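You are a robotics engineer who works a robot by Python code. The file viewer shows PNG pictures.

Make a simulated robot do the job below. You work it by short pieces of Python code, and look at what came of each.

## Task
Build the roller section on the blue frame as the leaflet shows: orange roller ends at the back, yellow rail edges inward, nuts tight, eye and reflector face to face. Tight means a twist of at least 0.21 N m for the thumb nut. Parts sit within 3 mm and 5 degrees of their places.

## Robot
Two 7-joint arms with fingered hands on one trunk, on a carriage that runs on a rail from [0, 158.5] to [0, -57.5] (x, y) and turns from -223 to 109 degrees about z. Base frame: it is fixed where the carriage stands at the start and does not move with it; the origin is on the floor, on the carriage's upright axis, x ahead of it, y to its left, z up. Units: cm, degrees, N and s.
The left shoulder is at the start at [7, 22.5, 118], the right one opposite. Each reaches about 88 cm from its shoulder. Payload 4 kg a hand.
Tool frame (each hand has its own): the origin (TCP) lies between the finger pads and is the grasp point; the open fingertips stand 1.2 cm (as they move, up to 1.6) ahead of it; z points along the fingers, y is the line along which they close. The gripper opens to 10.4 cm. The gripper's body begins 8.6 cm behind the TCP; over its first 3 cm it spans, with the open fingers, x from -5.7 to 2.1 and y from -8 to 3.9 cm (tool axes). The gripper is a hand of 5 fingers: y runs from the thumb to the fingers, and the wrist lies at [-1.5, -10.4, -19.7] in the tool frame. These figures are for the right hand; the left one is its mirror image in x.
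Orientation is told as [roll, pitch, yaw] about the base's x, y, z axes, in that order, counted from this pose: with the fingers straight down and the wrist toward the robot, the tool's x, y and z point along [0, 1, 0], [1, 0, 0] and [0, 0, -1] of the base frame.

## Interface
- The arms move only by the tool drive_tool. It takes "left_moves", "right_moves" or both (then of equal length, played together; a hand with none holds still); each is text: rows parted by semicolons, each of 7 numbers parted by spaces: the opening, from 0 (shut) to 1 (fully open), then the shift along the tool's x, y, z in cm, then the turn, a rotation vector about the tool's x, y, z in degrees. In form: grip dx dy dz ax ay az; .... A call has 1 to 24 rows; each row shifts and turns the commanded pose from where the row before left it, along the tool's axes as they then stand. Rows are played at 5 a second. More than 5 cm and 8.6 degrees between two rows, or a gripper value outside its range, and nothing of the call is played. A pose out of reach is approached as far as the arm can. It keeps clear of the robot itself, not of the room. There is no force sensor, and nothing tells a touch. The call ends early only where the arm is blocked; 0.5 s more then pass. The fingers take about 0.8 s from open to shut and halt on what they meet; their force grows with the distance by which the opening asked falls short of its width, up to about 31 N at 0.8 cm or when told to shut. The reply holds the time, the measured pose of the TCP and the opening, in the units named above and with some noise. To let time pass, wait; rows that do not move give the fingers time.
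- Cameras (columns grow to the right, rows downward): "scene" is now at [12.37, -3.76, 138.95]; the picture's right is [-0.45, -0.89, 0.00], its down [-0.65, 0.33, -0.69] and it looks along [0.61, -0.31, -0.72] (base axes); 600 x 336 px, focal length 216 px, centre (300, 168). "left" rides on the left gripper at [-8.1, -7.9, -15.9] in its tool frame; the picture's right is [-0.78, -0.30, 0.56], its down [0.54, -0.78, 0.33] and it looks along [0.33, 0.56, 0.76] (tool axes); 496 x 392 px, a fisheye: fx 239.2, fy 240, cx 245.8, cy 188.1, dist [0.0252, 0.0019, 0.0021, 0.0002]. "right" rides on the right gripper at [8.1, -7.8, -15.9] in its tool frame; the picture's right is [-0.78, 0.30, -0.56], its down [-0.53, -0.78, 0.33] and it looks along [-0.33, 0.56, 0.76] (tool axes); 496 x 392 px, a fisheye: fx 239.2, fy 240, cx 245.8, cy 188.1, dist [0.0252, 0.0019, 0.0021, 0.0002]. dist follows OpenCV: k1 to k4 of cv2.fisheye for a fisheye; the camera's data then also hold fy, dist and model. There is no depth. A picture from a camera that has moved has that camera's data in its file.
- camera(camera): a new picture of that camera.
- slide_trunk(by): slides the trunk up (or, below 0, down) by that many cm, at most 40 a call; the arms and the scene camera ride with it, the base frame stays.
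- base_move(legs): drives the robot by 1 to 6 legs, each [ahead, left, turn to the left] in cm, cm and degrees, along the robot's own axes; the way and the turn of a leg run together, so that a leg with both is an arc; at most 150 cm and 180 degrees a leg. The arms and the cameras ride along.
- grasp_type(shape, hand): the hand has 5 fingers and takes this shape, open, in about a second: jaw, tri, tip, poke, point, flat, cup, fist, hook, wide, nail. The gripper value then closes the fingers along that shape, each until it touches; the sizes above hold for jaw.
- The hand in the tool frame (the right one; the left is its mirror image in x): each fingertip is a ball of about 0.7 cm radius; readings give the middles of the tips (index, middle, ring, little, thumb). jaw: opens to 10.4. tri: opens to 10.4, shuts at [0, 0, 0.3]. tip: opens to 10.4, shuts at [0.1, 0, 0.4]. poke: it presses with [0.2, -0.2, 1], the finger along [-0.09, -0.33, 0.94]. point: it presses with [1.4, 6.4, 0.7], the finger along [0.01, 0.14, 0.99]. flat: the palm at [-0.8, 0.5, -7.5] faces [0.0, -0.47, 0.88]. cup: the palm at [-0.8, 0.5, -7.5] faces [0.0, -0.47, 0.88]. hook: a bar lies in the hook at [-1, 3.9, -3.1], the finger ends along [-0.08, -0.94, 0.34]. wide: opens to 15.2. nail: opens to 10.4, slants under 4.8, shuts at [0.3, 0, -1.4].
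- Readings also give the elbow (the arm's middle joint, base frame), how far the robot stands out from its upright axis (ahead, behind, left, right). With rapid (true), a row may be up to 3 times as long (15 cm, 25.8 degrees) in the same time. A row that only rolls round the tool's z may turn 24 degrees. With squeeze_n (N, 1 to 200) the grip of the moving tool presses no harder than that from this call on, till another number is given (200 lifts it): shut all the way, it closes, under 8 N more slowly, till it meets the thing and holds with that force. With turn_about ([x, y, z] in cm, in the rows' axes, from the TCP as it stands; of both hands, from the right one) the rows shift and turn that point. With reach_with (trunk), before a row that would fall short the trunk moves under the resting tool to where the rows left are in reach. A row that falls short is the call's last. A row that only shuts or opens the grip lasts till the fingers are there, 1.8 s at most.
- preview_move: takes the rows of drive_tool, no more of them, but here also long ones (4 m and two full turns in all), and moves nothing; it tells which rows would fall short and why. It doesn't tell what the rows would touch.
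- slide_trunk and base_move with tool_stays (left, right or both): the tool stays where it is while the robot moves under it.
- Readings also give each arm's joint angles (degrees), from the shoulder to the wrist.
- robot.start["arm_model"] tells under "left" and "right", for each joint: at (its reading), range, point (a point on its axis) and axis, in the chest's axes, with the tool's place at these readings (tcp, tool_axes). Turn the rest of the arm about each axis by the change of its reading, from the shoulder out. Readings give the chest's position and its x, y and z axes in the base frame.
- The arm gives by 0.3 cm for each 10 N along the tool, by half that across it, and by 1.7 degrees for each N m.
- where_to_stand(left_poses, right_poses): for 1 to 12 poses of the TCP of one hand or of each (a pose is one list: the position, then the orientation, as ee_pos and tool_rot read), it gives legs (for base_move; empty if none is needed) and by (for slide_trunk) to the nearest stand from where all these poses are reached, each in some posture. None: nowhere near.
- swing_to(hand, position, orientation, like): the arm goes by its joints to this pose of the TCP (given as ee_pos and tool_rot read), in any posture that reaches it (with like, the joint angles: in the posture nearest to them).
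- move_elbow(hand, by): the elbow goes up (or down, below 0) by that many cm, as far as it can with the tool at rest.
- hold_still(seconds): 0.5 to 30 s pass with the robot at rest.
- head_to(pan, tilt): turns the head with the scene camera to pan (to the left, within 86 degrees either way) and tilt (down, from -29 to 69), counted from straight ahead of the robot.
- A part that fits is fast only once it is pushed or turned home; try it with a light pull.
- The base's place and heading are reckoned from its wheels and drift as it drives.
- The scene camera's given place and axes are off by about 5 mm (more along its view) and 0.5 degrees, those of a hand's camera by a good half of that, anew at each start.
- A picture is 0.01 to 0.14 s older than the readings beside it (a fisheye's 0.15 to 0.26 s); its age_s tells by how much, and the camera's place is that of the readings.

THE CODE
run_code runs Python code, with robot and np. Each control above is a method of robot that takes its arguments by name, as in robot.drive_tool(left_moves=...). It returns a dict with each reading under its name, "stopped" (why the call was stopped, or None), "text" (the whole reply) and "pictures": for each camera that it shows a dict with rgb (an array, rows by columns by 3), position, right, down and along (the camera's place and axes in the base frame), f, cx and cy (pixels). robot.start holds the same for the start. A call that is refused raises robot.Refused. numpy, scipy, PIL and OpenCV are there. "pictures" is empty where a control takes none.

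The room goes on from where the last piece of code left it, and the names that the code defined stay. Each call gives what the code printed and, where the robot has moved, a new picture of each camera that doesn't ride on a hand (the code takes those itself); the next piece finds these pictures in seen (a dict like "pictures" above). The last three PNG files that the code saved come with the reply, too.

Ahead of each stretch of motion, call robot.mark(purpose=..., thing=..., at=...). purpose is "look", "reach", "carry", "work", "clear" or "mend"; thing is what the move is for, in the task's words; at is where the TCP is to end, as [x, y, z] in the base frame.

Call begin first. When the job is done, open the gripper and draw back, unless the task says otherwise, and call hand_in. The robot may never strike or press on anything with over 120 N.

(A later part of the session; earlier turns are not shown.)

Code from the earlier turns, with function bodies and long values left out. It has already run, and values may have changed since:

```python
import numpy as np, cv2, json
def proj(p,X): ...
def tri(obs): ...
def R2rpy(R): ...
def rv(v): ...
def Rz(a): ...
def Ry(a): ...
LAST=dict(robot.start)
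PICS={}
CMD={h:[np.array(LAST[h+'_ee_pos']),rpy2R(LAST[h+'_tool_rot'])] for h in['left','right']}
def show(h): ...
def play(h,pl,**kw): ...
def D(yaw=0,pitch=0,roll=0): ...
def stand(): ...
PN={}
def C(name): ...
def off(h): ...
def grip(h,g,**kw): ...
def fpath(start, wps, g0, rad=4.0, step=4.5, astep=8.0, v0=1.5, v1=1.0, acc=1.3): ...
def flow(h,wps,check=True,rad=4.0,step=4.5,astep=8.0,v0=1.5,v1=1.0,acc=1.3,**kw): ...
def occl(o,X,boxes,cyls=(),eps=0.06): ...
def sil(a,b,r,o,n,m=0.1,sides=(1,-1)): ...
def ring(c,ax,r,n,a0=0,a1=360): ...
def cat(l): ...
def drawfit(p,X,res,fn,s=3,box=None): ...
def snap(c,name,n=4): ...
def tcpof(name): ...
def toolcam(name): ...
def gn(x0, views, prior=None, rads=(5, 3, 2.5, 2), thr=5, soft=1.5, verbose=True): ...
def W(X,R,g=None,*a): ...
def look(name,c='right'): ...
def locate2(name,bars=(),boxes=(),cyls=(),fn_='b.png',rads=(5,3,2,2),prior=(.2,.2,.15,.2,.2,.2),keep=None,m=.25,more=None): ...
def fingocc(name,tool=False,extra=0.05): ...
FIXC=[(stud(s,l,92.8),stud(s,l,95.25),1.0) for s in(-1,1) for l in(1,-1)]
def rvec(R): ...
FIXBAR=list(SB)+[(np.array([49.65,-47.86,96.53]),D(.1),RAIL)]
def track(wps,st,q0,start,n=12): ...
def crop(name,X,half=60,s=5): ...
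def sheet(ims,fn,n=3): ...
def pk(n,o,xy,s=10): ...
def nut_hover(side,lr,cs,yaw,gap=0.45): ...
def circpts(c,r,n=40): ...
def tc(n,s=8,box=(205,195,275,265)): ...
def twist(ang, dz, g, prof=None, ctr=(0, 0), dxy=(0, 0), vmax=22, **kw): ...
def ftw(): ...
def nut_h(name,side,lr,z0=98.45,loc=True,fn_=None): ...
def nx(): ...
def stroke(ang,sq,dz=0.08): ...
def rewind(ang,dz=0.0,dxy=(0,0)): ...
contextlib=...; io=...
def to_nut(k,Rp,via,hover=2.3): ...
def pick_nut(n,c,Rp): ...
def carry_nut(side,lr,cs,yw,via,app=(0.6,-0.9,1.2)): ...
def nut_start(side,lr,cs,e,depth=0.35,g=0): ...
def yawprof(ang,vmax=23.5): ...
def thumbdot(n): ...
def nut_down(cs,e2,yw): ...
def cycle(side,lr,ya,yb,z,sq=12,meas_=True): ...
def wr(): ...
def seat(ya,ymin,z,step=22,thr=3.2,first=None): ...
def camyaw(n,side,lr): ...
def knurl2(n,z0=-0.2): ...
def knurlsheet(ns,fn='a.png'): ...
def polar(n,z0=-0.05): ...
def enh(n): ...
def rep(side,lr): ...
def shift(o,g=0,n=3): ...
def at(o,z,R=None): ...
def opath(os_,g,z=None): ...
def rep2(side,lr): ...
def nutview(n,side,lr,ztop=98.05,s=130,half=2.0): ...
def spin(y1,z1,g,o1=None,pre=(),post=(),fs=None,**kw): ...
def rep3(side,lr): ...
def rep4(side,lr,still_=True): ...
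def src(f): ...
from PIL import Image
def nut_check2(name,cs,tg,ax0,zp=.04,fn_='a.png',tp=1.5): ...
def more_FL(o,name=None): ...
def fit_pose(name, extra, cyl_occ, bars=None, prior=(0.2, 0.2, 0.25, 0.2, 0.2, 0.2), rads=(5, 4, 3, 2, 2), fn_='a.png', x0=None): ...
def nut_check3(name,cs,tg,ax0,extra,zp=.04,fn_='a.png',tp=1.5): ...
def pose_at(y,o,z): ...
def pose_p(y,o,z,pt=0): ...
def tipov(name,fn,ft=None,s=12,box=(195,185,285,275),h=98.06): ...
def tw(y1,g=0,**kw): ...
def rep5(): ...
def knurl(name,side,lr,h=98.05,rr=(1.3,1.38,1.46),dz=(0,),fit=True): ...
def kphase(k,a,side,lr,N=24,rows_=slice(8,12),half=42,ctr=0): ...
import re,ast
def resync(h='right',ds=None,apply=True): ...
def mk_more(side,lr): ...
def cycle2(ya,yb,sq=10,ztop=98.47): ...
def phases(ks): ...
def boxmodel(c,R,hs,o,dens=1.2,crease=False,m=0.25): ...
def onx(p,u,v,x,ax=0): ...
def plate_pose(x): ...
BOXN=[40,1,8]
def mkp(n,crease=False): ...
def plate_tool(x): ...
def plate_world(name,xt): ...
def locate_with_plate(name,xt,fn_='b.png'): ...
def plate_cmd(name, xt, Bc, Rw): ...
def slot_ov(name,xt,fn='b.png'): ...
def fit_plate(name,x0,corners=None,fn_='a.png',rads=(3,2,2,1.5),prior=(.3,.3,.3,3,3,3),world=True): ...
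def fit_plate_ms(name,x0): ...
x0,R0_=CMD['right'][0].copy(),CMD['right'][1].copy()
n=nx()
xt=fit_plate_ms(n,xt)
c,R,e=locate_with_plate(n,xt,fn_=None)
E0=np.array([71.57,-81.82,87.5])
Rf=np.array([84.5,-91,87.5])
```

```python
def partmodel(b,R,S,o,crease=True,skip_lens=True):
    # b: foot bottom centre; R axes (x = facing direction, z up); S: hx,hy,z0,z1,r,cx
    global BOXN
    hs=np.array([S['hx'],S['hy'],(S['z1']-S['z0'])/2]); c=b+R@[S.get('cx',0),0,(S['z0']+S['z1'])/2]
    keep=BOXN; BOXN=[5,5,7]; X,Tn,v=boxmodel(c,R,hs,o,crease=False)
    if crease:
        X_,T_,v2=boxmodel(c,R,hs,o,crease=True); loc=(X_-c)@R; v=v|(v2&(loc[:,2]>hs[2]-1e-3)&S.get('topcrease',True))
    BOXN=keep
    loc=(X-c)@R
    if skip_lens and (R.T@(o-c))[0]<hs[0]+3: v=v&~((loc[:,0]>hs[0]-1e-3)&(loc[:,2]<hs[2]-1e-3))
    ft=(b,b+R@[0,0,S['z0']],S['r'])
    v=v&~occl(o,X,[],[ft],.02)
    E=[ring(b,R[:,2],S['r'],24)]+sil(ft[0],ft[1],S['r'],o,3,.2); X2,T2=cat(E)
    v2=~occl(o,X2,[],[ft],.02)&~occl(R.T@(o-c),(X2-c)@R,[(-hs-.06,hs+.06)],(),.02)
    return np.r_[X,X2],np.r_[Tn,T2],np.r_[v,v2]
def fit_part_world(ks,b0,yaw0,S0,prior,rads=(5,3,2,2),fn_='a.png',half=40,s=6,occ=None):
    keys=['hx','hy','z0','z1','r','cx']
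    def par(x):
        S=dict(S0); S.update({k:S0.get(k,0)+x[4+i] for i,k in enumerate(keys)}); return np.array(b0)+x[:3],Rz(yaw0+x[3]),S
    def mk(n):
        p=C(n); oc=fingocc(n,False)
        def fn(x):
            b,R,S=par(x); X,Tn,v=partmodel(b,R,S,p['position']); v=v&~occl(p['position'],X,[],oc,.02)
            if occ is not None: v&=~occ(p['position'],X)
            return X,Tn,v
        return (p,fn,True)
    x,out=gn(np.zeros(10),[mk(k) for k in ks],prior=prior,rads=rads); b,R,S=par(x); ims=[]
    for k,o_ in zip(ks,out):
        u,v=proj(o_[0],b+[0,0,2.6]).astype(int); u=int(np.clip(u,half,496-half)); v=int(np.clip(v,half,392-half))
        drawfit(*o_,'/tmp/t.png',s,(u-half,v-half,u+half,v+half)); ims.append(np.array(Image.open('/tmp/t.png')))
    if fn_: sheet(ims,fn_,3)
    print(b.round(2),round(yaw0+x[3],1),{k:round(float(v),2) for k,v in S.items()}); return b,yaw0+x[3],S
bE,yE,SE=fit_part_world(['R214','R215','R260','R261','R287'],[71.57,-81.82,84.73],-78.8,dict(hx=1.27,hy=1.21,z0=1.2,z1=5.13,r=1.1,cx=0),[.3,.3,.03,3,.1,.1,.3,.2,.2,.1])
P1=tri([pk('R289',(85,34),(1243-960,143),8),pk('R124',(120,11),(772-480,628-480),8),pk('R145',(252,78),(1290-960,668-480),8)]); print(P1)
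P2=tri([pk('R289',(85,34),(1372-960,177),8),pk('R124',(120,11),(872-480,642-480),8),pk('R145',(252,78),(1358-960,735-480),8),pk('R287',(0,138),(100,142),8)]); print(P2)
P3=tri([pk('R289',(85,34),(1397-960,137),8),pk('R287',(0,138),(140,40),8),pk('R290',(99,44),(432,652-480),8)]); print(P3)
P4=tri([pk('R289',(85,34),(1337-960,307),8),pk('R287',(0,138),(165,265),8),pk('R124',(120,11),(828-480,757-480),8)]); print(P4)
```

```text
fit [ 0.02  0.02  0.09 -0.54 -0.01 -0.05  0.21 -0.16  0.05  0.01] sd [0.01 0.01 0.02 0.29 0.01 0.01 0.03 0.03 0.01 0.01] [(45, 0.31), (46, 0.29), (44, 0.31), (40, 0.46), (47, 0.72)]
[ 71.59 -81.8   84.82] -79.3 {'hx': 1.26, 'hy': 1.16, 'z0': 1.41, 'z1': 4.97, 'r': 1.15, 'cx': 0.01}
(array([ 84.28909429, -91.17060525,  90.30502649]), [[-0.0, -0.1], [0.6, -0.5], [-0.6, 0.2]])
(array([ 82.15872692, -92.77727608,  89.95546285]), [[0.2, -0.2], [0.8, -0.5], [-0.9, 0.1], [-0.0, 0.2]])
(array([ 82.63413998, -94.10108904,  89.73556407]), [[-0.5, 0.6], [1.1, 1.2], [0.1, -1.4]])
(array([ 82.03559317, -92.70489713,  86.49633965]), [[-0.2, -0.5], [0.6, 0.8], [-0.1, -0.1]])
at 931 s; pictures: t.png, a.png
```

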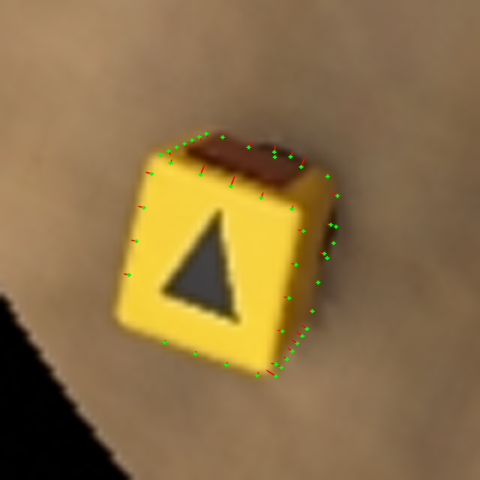

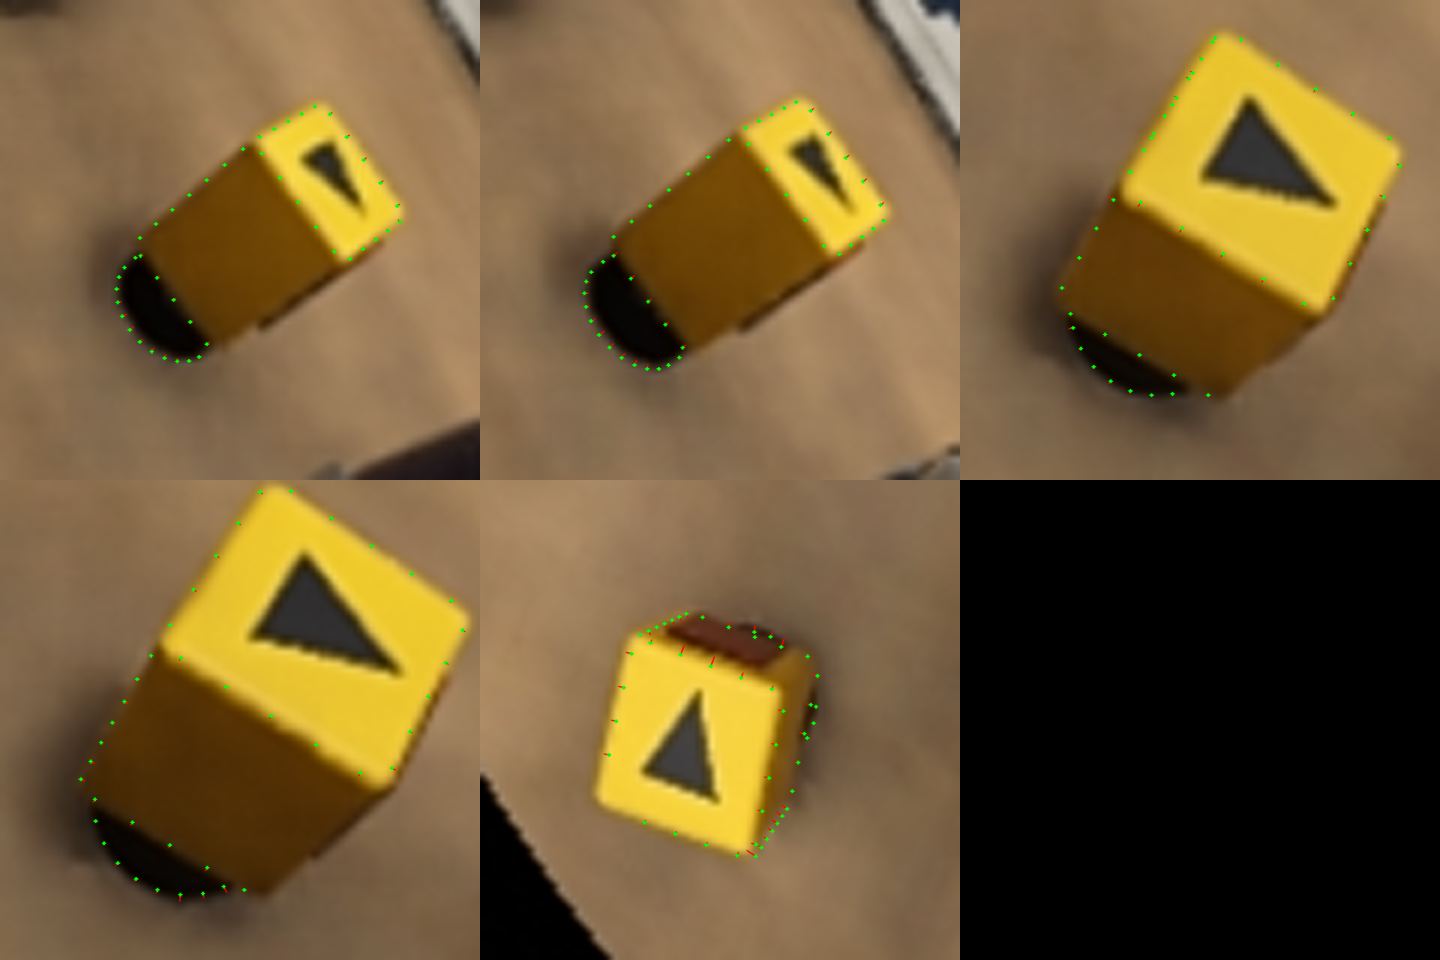

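```python
def fit_pins(ks):
    def par(x): return [np.array([49.65,-68.25,92.4])+[x[0],x[1],0],np.array([72.39,-68.25,92.4])+[x[2],x[3],0]],0.48+x[4],1.0+x[5]
    def mk(n):
        p=C(n); o=p['position']; oc=fingocc(n,False)
        def fn(x):
            bs,r,h=par(x); Xs,Ts,vs=[],[],[]
            for b in bs:
                t=b+[0,0,h-.08]; E=[ring(b,[0,0,1],r,16),ring(t,[0,0,1],r-.02,16)]+sil(b,t,r,o,3,.2); X,Tn=cat(E)
                d=(o-b)[:2]; d/=np.linalg.norm(d); s=(X-b)[:,:2]@d; v=np.r_[s[:16]>0.1*r,s[16:32]<-0.1*r,np.ones(6,bool)]
                Xs.append(X);Ts.append(Tn);vs.append(v&(np.linalg.norm(o-b)<36))
            X=np.concatenate(Xs); return X,np.concatenate(Ts),np.concatenate(vs)&~occl(o,X,[],oc,.02)
        return (p,fn,True)
    x,out=gn(np.zeros(6),[mk(k) for k in ks],prior=[.2,.2,.2,.2,.1,.3],rads=(3,2,2,1.5)); bs,r,h=par(x); print(bs,r,h); ims=[]
    for k,o_ in zip(ks,out):
        for b in bs:
            u,v=proj(o_[0],b+[0,0,.5]).astype(int)
            if 20<u<476 and 20<v<372 and np.linalg.norm(o_[0]['position']-b)<36: drawfit(*o_,'/tmp/t.png',10,(u-20,v-20,u+20,v+20)); ims.append(np.array(Image.open('/tmp/t.png')))
    sheet(ims,'c.png',4); return bs,r,h
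PINS,PR,PHt=fit_pins(['R146','R117','R289','R290','R291','R124','R126'])
bR,yR,SR=fit_part_world(['R287','R289','R290','R291','R124','R145','R293'],[83.6,-92.55,84.78],127,dict(hx=0.62,hy=1.45,z0=1.41,z1=5.3,r=1.15,cx=0,topcrease=False),[.4,.4,.03,4,.15,.15,.05,.3,.03,.15],fn_='b.png',half=30,s=8)
```

```text
fit [-0.01  0.03  0.02  0.04 -0.01 -0.06] sd [0.01 0.01 0.01 0.01 0.   0.01] [(42, 0.32), (29, 0.38), (42, 0.3), (42, 0.27), (42, 0.22), (20, 0.3), (12, 0.72)]
[array([ 49.64396624, -68.21538675,  92.4       ]), array([ 72.40928136, -68.20881995,  92.4       ])] 0.46594977312318714 0.9437550810390177
fit [-0.03 -0.21  0.05 -5.21 -0.    0.04  0.05 -0.09 -0.01  0.02] sd [0.01 0.02 0.02 0.78 0.02 0.01 0.03 0.03 0.01 0.03] [(32, 0.47), (50, 0.35), (51, 0.24), (51, 0.23), (50, 0.48), (51, 1.05), (50, 0.29)]
[ 83.57 -92.76  84.83] 121.8 {'hx': 0.62, 'hy': 1.49, 'z0': 1.46, 'z1': 5.21, 'r': 1.14, 'cx': 0.02, 'topcrease': 0.0}
at 931 s; pictures: c.png, t.png, b.png
```

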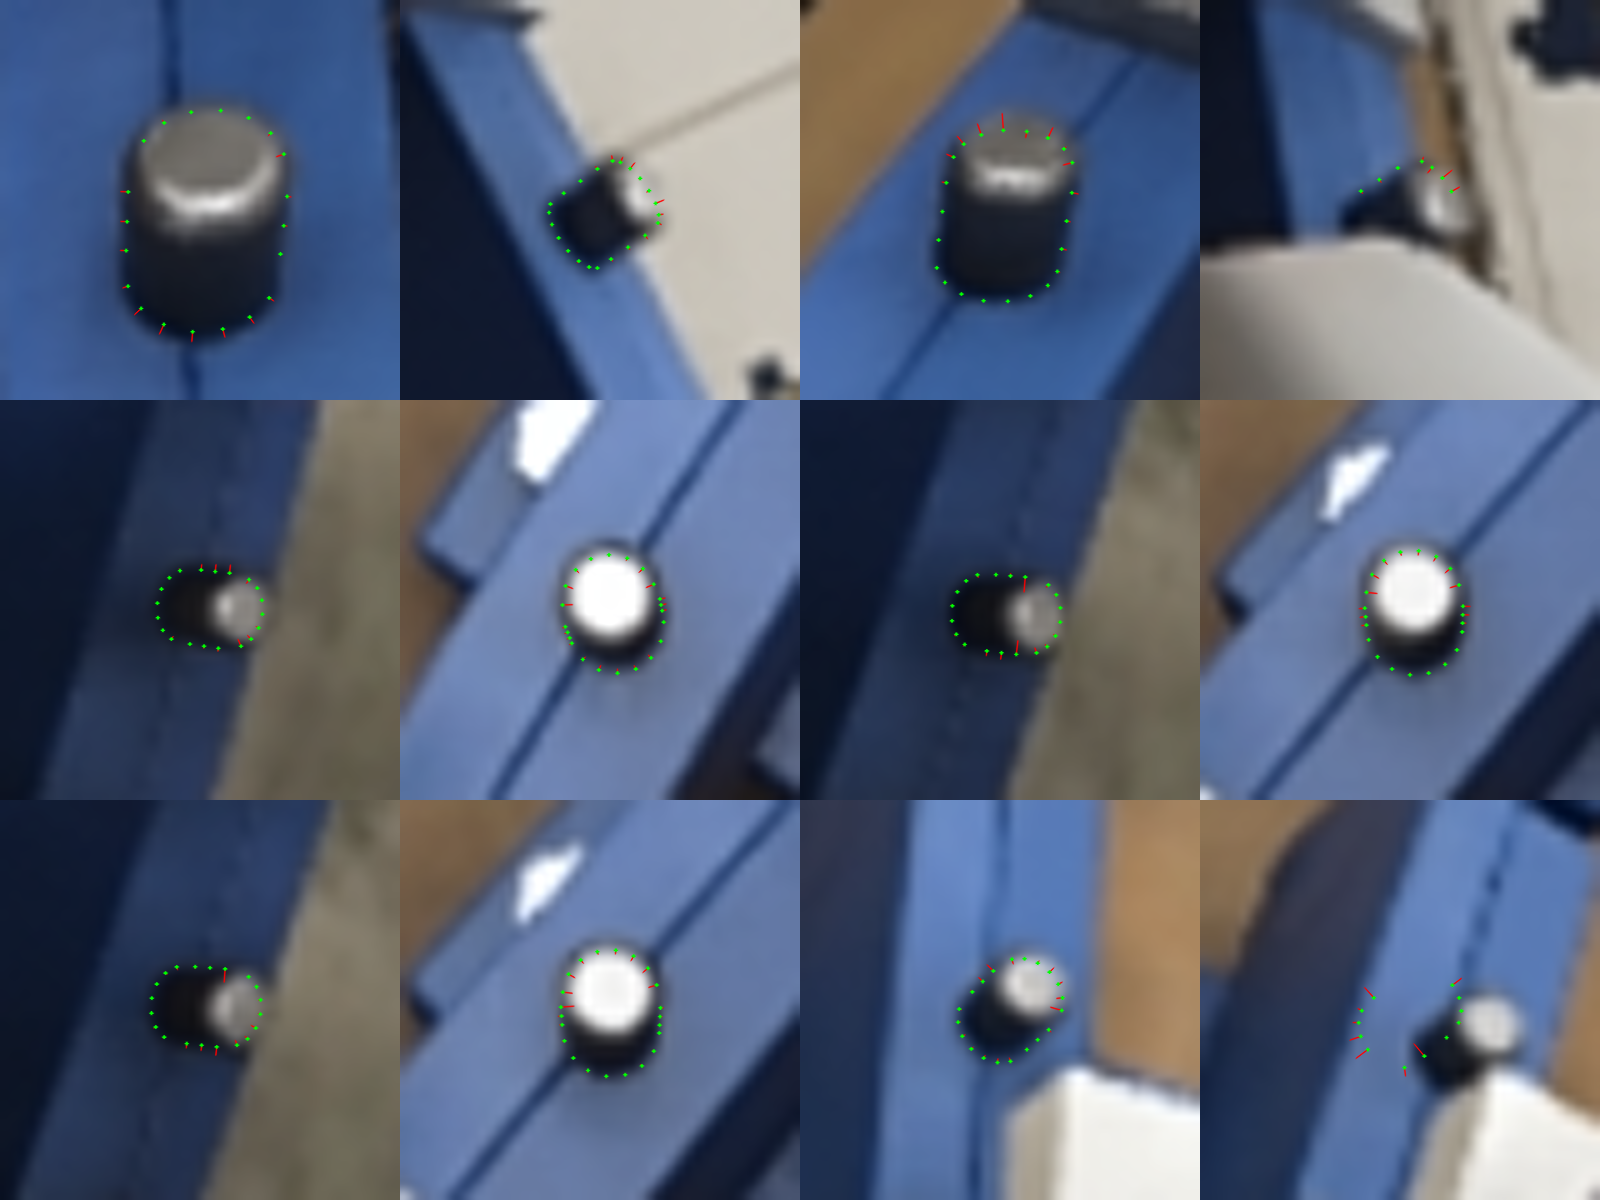

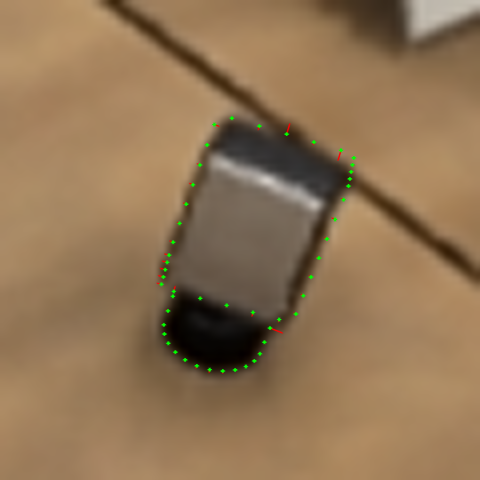

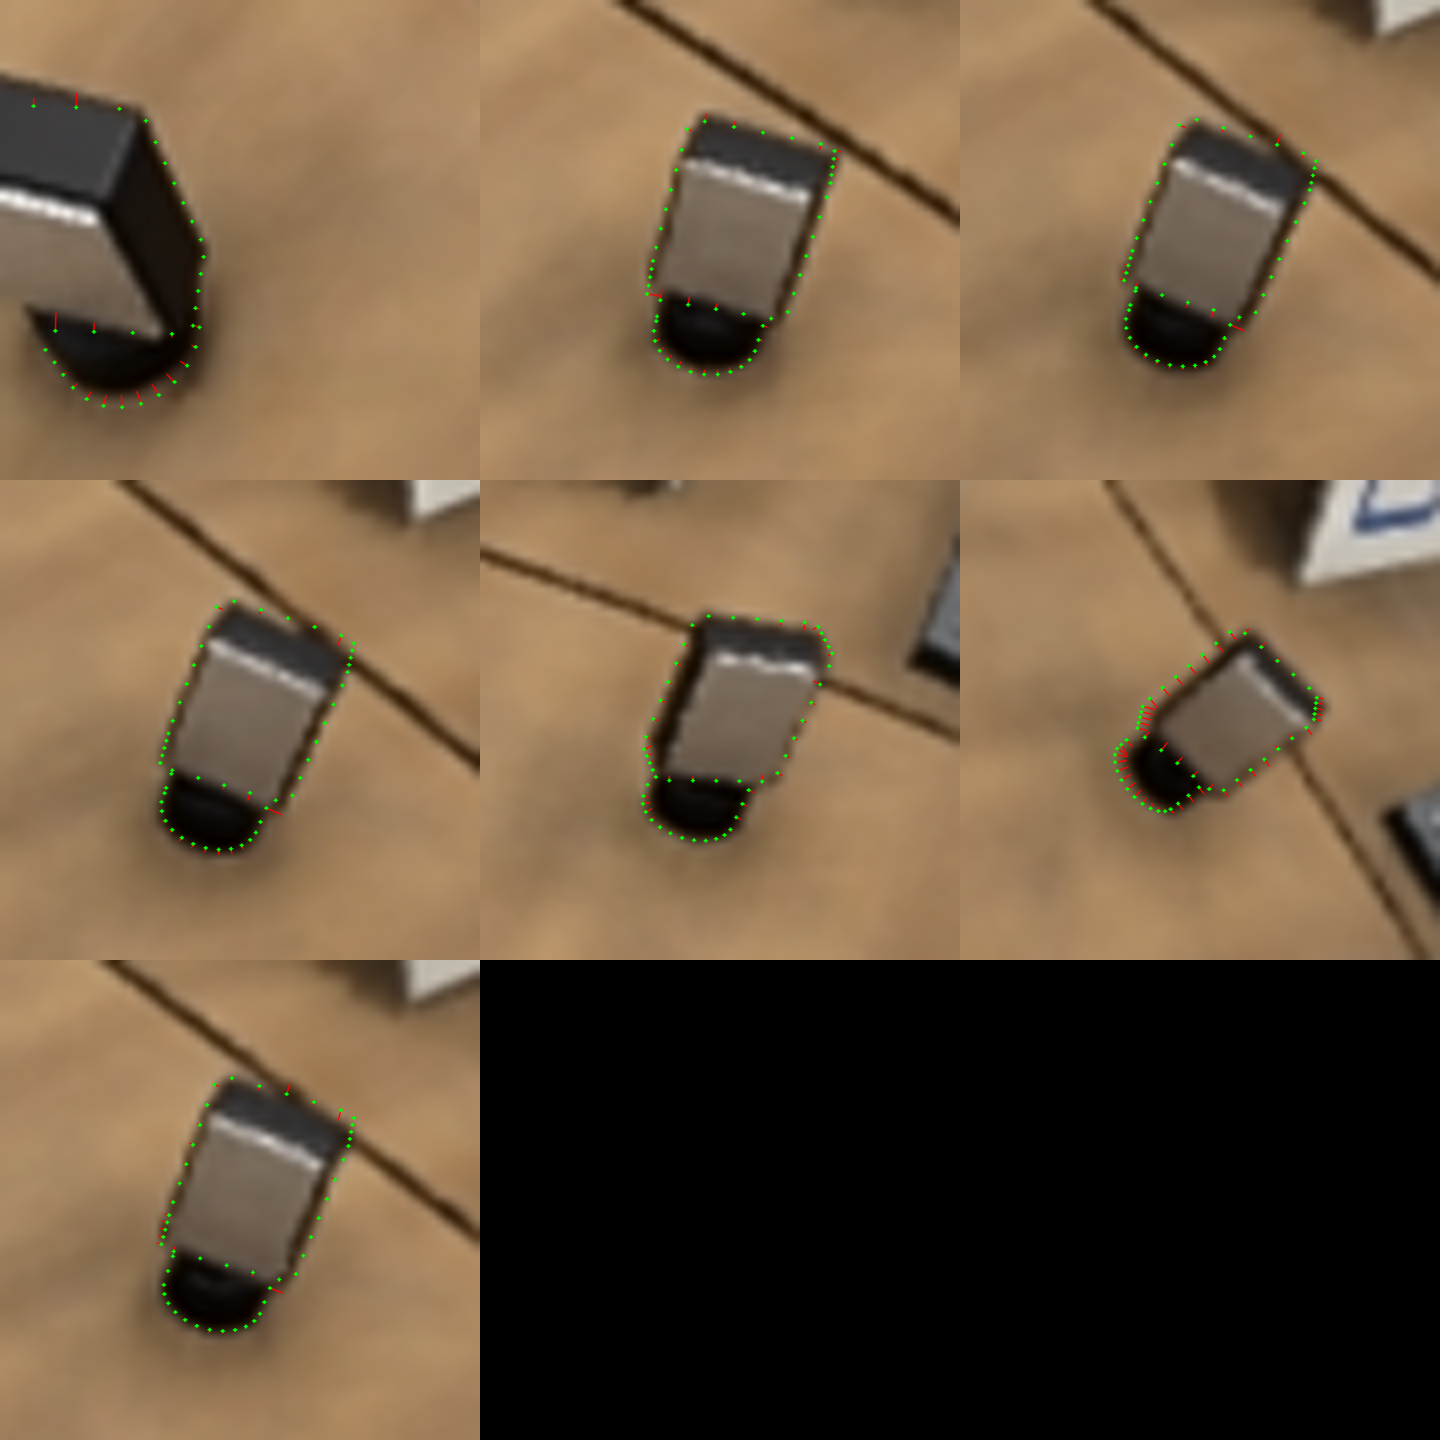

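```python
x0,R0_=CMD['right'][0].copy(),CMD['right'][1].copy()
Rg=D(yE); Xg=np.array([bE[0],bE[1],89.15])
robot.mark(purpose='clear',thing='end stop plate',at=[float(v) for v in (x0+[0,0,5]).round(1)])
play('right',[(x0+[0,0,0.15],R0_,0.12),(x0+[0,0,0.3],R0_,0.25),(x0+[0,0,0.5],R0_,0.3)],squeeze_n=12)
print(LAST['right_finger_gap'])
robot.mark(purpose='reach',thing='eye',at=[float(v) for v in Xg.round(1)])
flow('right',[(x0+[0,0,5.6],R0_,0.32,1.8),W([69.5,-81.2,101],Rg,0.38,4),W(Xg+[0,-0.1,7],Rg,0.39,1),W(Xg+[0,0,2.7],Rg,0.39)],v0=0.8,v1=0.6)
n=nx(); look(n); show('right'); print(LAST['right_fingertips'])
Image.fromarray(PICS[n]['rgb']).resize((1488,1176),Image.LANCZOS).save('c.png')
```

```text
2.9
right t 934.9 pos [ 71.88 -82.26  91.64] rot [0.1, -0.2, -79.4] gap 4.03 | meas-cmd [ 0.25 -0.41 -0.21] [-0.18 -0.14 -0.03] 
   q [57.0, 61.1, -71.3, 67.1, 44.2, -86.9, 112.2] elbow [40.07, -84.43, 120.47] chest [0.02, -45.07, 129.7]
[[0.74, 2.67, 0.38], [-0.9, 2.7, 0.46], [-2.49, -0.7, -5.67], [-3.68, -0.88, -6.12], [-0.16, -2.79, 0.28]]
at 935 s; pictures: scene, c.png
```

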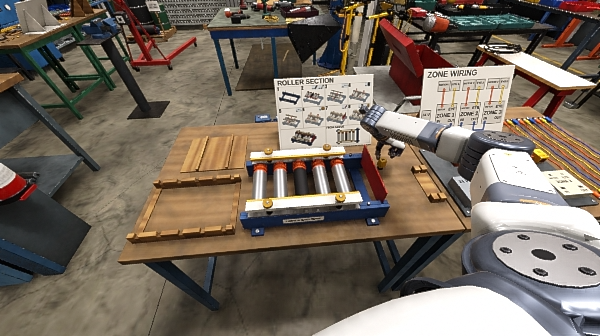

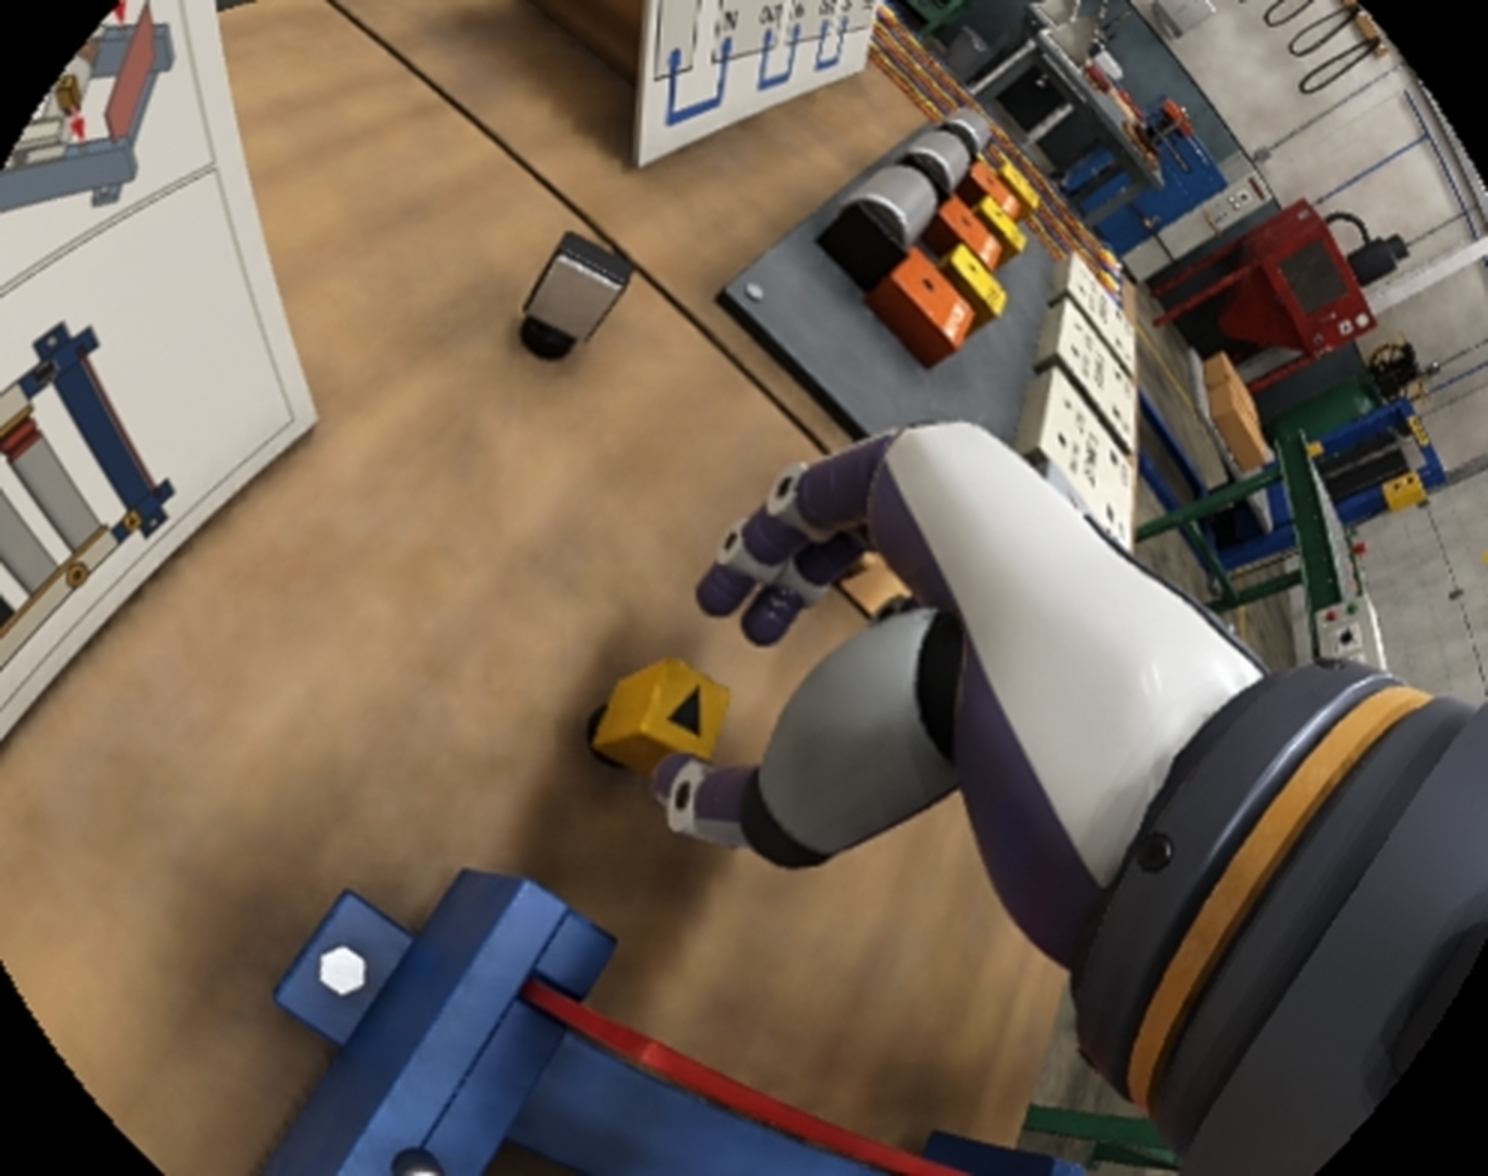

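```python
dx=resync(ds=[(0,0,0),(0,0,13.03),(-11.37,0,5),(-19.21,0,8),(0,15.13,5.17),(-7.77,23.3,10.04),(0,-5.61,6),(-13.33,-10.55,21.7),(-17.1,12.26,14.4)],apply=False)
print(off('right'))
PLB=[([49.7,-73.15,89.4],[72.35,-72.65,97.9])]
locate2(n,FIXBAR,PLB,FIXC,fn_='b.png')
b1,y1,_=fit_part_world([n],bE,yE,SE,[.4,.4,.02,3,1e-3,1e-3,1e-3,1e-3,1e-3,1e-3],fn_='a.png',half=35,s=12)
t,R=tcpof(n); print(t,R.T@(b1+[0,0,SE['z1']]-t))
```

```text
9 dp [-0.14 -0.23 -0.08] dr [-0.09  0.04 -0.04] rms 0.042
[ 0.25339359 -0.41447001 -0.21      ]
fit [-0.09  0.06 -0.02  0.08 -0.09 -0.01] sd [0.04 0.02 0.09 0.16 0.13 0.07] [(23, 0.09)]
fit [-0.   -0.04 -0.   -0.07  0.    0.    0.   -0.   -0.   -0.  ] sd [0.01 0.02 0.02 1.12 0.   0.   0.   0.   0.   0.  ] [(25, 0.13)]
[ 71.59 -81.84  84.82] -79.4 {'hx': 1.26, 'hy': 1.16, 'z0': 1.41, 'z1': 4.97, 'r': 1.15, 'cx': 0.01}
[ 71.71835182 -82.10888829  91.66077007] [-0.08491061 -0.28933346  1.87056065]
at 935 s; pictures: scene, b.png, t.png
```

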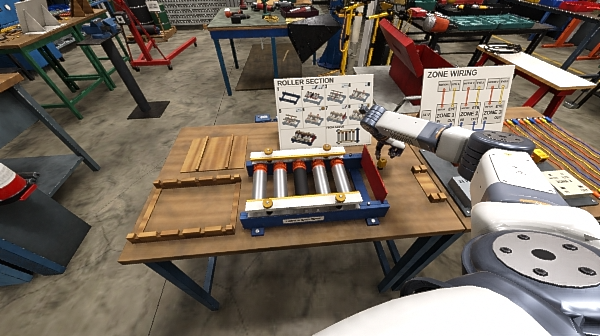

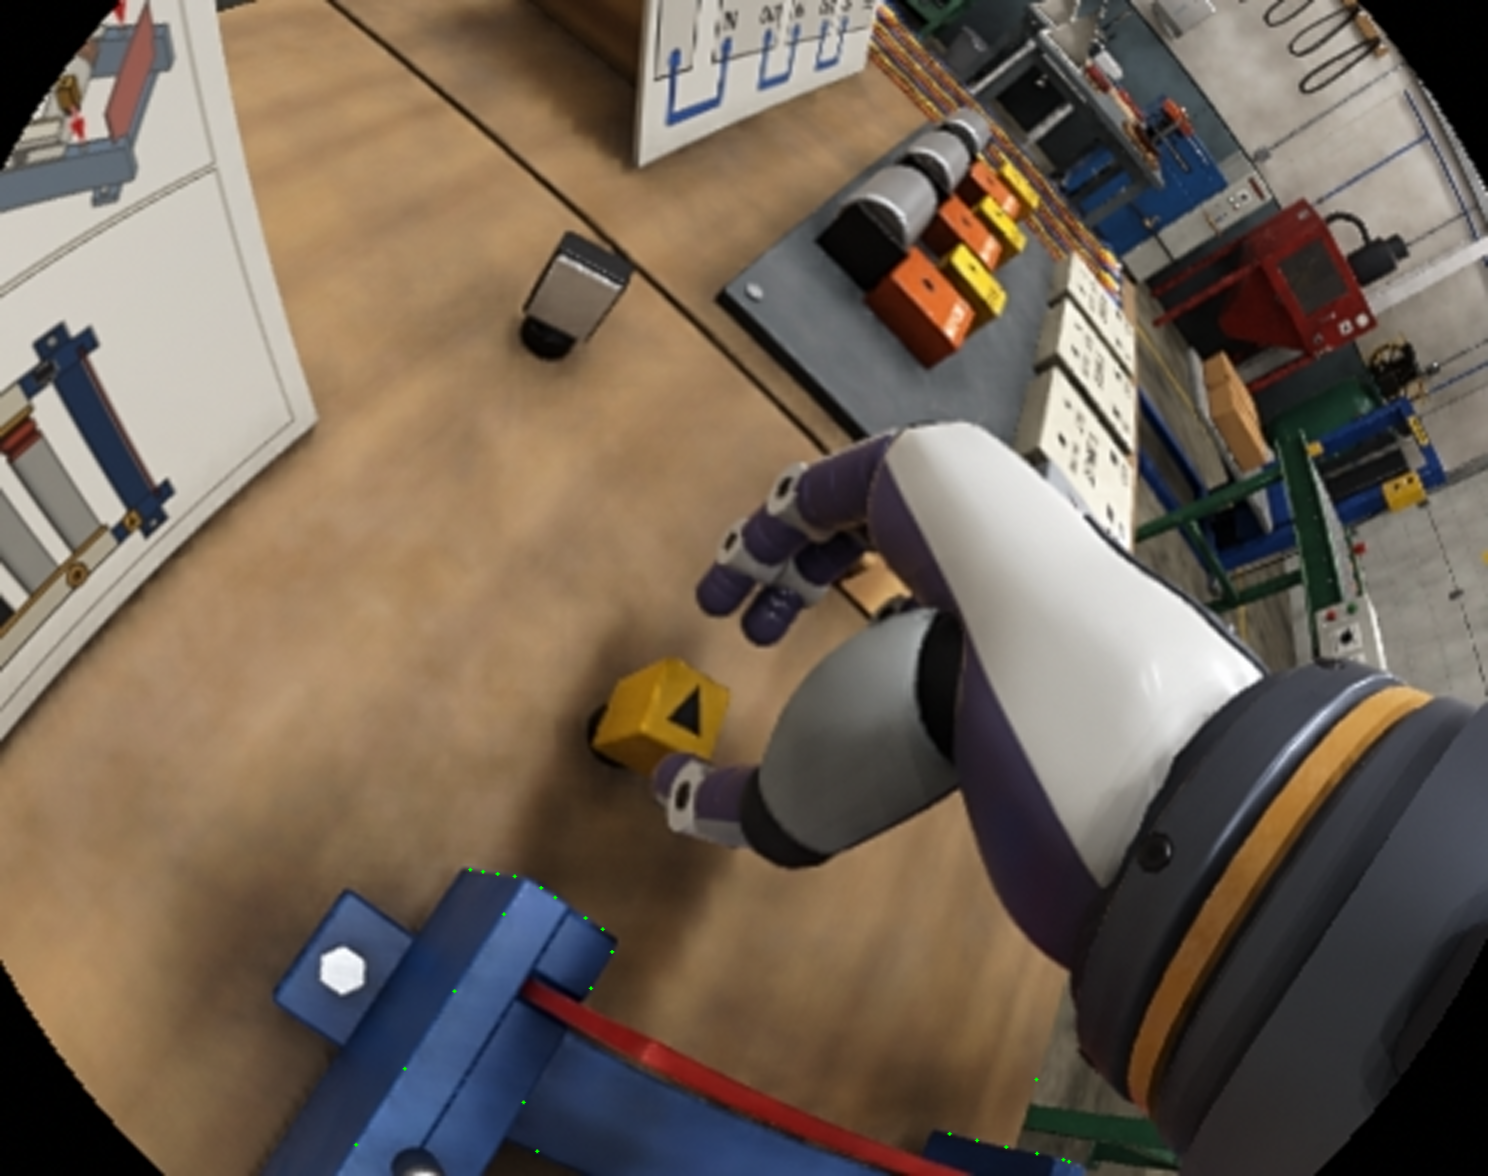

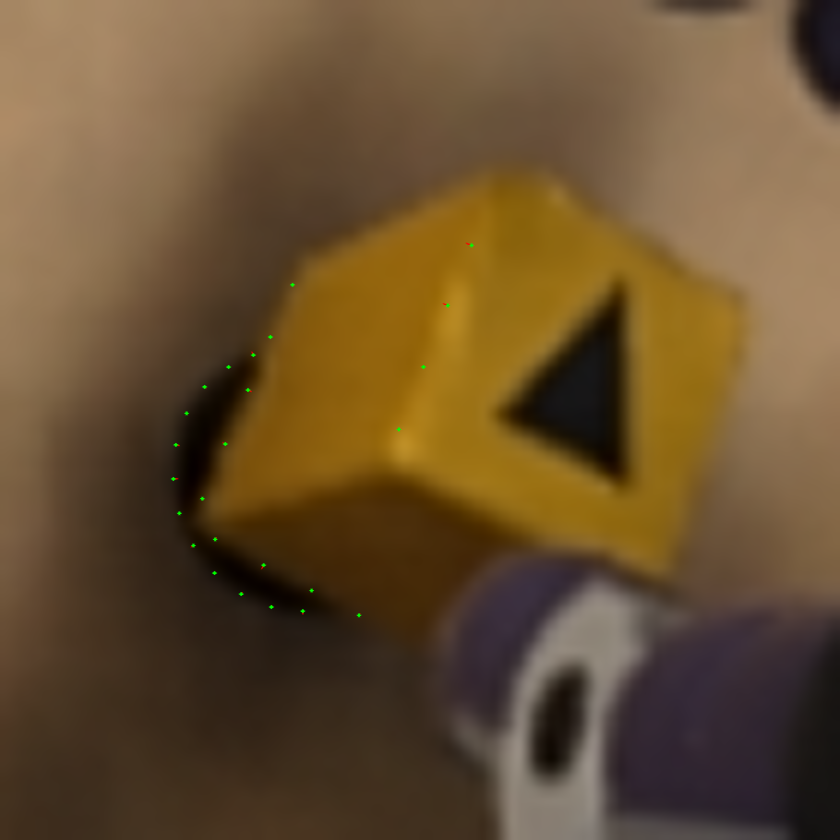

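```python
PALM=np.zeros((392,496),np.uint8)
cv2.fillPoly(PALM,[np.array([[256,235],[275,208],[290,190],[288,150],[310,135],[496,130],[496,392],[360,392],[332,300],[318,266],[275,292],[256,288],[246,270],[250,250]])],1)
def fit_part_tool(name,bt,Rt_,S,prior=(.3,.3,.05,2,2,3),rads=(4,3,2,2),fn_='a.png',s=12,half=38,extra_occ=None):
    p=toolcam(name); oc=fingocc(name,True,0.12)
    def par(x): 
        R=rv(x[3:6])@Rt_; return np.array(bt)+x[:3]+(Rt_-R)@[0,0,3.9],R
    def fn(x):
        b,R=par(x); X,Tn,v=partmodel(b,R,S,p['position']); v=v&~occl(p['position'],X,[],oc,.02)
        if extra_occ is not None: v&=~extra_occ(X)
        return X,Tn,v
    x,out=gn(np.zeros(6),[(p,fn,PALM)],prior=prior,rads=rads); b,R=par(x)
    if fn_:
        u,v=proj(p,b+R@[0,0,2.8]).astype(int); drawfit(*out[0],fn_,s,(u-half,v-half,u+half,v+half))
    return b,R
x0,R0_=CMD['right'][0].copy(),CMD['right'][1].copy()
flow('right',[(x0+[0.03,0.15,-2.5],R0_,0.38)],step=1.2,v0=.6,v1=.3,acc=.4)
n=nx(); look(n); show('right')
locate2(n,FIXBAR,PLB,FIXC,fn_=None); t,R=tcpof(n)
bt,Rt_=fit_part_tool(n,R.T@(b1-t),R.T@Rz(y1),SE,prior=(.3,.3,.03,.05,.05,2))
print('foot',bt.round(2),'top',(bt+Rt_@[0,0,SE['z1']]).round(2),Rt_.round(2))
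```

```text
right t 936.7 pos [ 71.59 -81.87  89.31] rot [0.1, -0.2, -79.4] gap 4.03 | meas-cmd [-0.07 -0.17 -0.04] [-0.18 -0.14 -0.03] 
   q [55.0, 59.5, -71.4, 65.2, 43.5, -84.7, 113.4] elbow [40.21, -83.43, 119.56] chest [0.01, -45.08, 129.7]
fit [-0.06 -0.12 -0.01  0.05 -0.11  0.02] sd [0.05 0.03 0.09 0.18 0.14 0.07] [(19, 0.11)]
fit [-0.  -0.  -0.   0.  -0.  -0.6] sd [0.02 0.02 0.03 0.05 0.05 0.72] [(47, 0.21)]
foot [ 0.04 -0.01  4.5 ] top [ 0.06 -0.   -0.47] [[ 0.01  1.    0.  ]
 [ 1.   -0.01  0.  ]
 [ 0.    0.   -1.  ]]
at 937 s; pictures: scene, a.png
```

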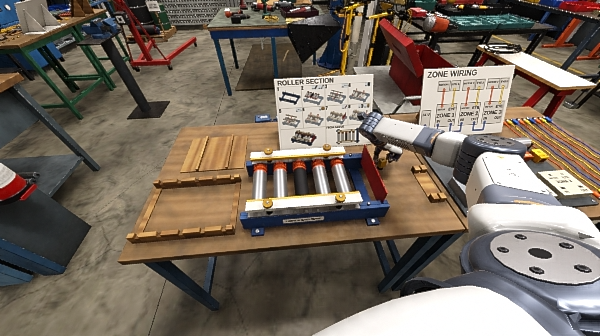

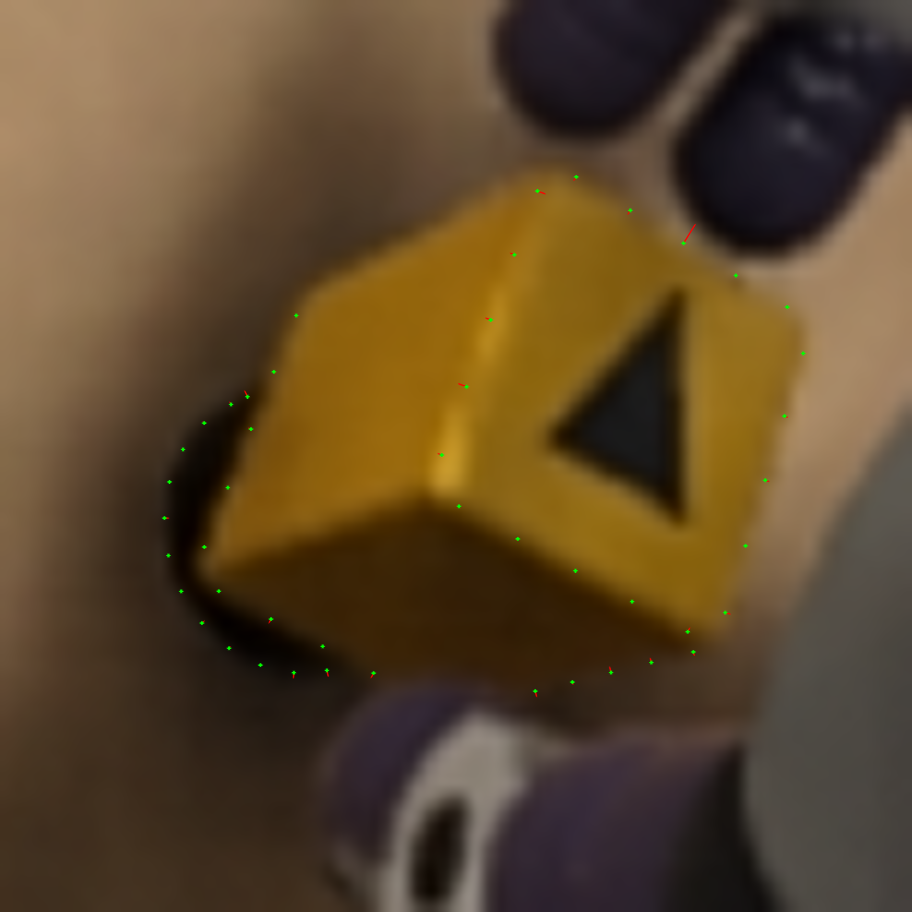

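```python
grip('right',0,squeeze_n=10)
n2=nx(); snap('right',n2); ft=np.array(LAST['right_fingertips']); print(ft[[0,1,4]],LAST['right_finger_gap'])
bt,Rt_=fit_part_tool(n2,bt,Rt_,SE,prior=(.3,.3,.05,2,2,3))
print('foot',bt.round(2),'top',(bt+Rt_@[0,0,SE['z1']]).round(2),rvec(Rt_@D(0)).round(1))
dx=resync(ds=[(0,0,0),(0,0,13.03),(-11.37,0,5),(-19.21,0,8),(0,15.13,5.17),(-7.77,23.3,10.04),(0,-5.61,6),(-13.33,-10.55,21.7),(-17.1,12.26,14.4)])
x0,R0_=CMD['right'][0].copy(),CMD['right'][1].copy()
Rh=Rz(0)@Rt_.T; Xh=PINS[0]+[0,0,1.05+0.55]-Rh@bt
wps=[(x0+[0,0,3],R0_,0,1),W([70.5,-81.5,103.5],D(-72),0,5),W([52,-69.2,104],D(-6),0,2.5),W(Xh+[0,0,2.5],Rh,0,1),W(Xh,Rh,0)]
print(Xh,R2rpy(Rh)); print(track(wps,stand(),LAST['right_joint angles'],CMD['right']))
pl=fpath(CMD['right'],wps,0); print([(np.round(p,1).tolist()) for p,R,g in pl if -76<p[1]<-69.5])
```

```text
[[ 0.93  1.75  0.42]
 [-0.91  1.6   0.43]
 [ 0.1  -2.02  0.34]] 2.3
fit [ 0.01 -0.18  0.   -0.51 -0.41  0.65] sd [0.02 0.03 0.05 0.43 0.32 0.85] [(38, 0.44)]
foot [ 0.02 -0.16  4.5 ] top [ 0.08 -0.19 -0.47] [-0.4 -0.6  0.1]
9 dp [-0.18 -0.27 -0.03] dr [-0.11  0.08 -0.  ] rms 0.045
[ 49.83121003 -68.29096235  98.49866556] [0.64947964 0.40744042 0.11977258]
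[(60, 67, 0.0), (66, 76, 0.0), (75, 93, 0.0), (83, 109, 0.0), (90, 121, 0.01), (96, 131, 0.01), (100, 138, 0.01), (98, 136, 0.0)]
[[61.4, -75.4, 103.7], [59.1, -74.0, 103.8], [56.9, -72.5, 103.9], [54.7, -71.0, 103.9], [52.4, -69.5, 103.8]]
at 938 s; pictures: scene, a.png
```

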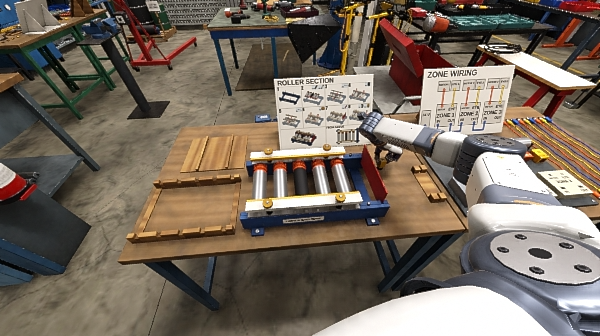

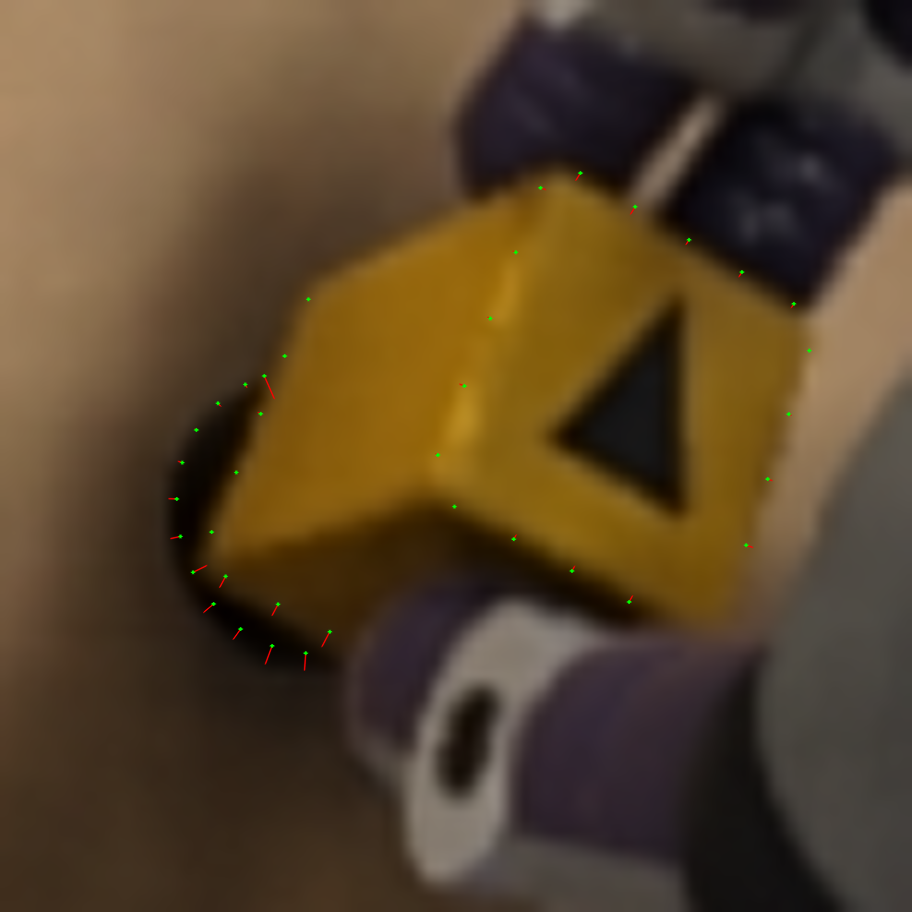

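```python
robot.mark(purpose='carry',thing='eye',at=[float(v) for v in (Xh-[0,0,1.6]).round(1)])
flow('right',wps,v0=0.6,v1=0.45)
n=nx(); look(n); show('right'); print(LAST['right_fingertips'])
Image.fromarray(PICS[n]['rgb']).resize((1488,1176),Image.LANCZOS).save('c.png')
bt,Rt_=fit_part_tool(n,bt,Rt_,SE,prior=(.3,.3,.05,3,3,3),rads=(5,4,3,2,2))
print('foot',bt.round(2),'top',(bt+Rt_@[0,0,SE['z1']]).round(2),rvec(Rt_@D(0)).round(1))
```

```text
right t 942.2 pos [ 49.98 -68.49  98.59] rot [0.8, 0.5, -0.2] gap 2.3 | meas-cmd [ 0.11 -0.17  0.09] [ 0.15  0.09 -0.29] 
   q [51.7, 99.0, -80.6, 137.2, 32.0, -56.0, 84.7] elbow [24.88, -95.88, 131.5] chest [-0.05, -45.0, 129.13]
[[0.82, 1.72, 0.29], [-0.91, 1.6, 0.43], [-2.48, -0.41, -6.52], [-3.7, -0.46, -7.12], [-0.01, -1.85, 0.27]]
fit [-0.01  0.13 -0.01  0.34  1.08  2.1 ] sd [0.02 0.03 0.05 0.35 0.3  0.83] [(39, 0.15)]
foot [ 0.09 -0.05  4.49] top [ 0.05 -0.06 -0.48] [-0.1  0.4  2.2]
at 942 s; pictures: scene, c.png, a.png
```

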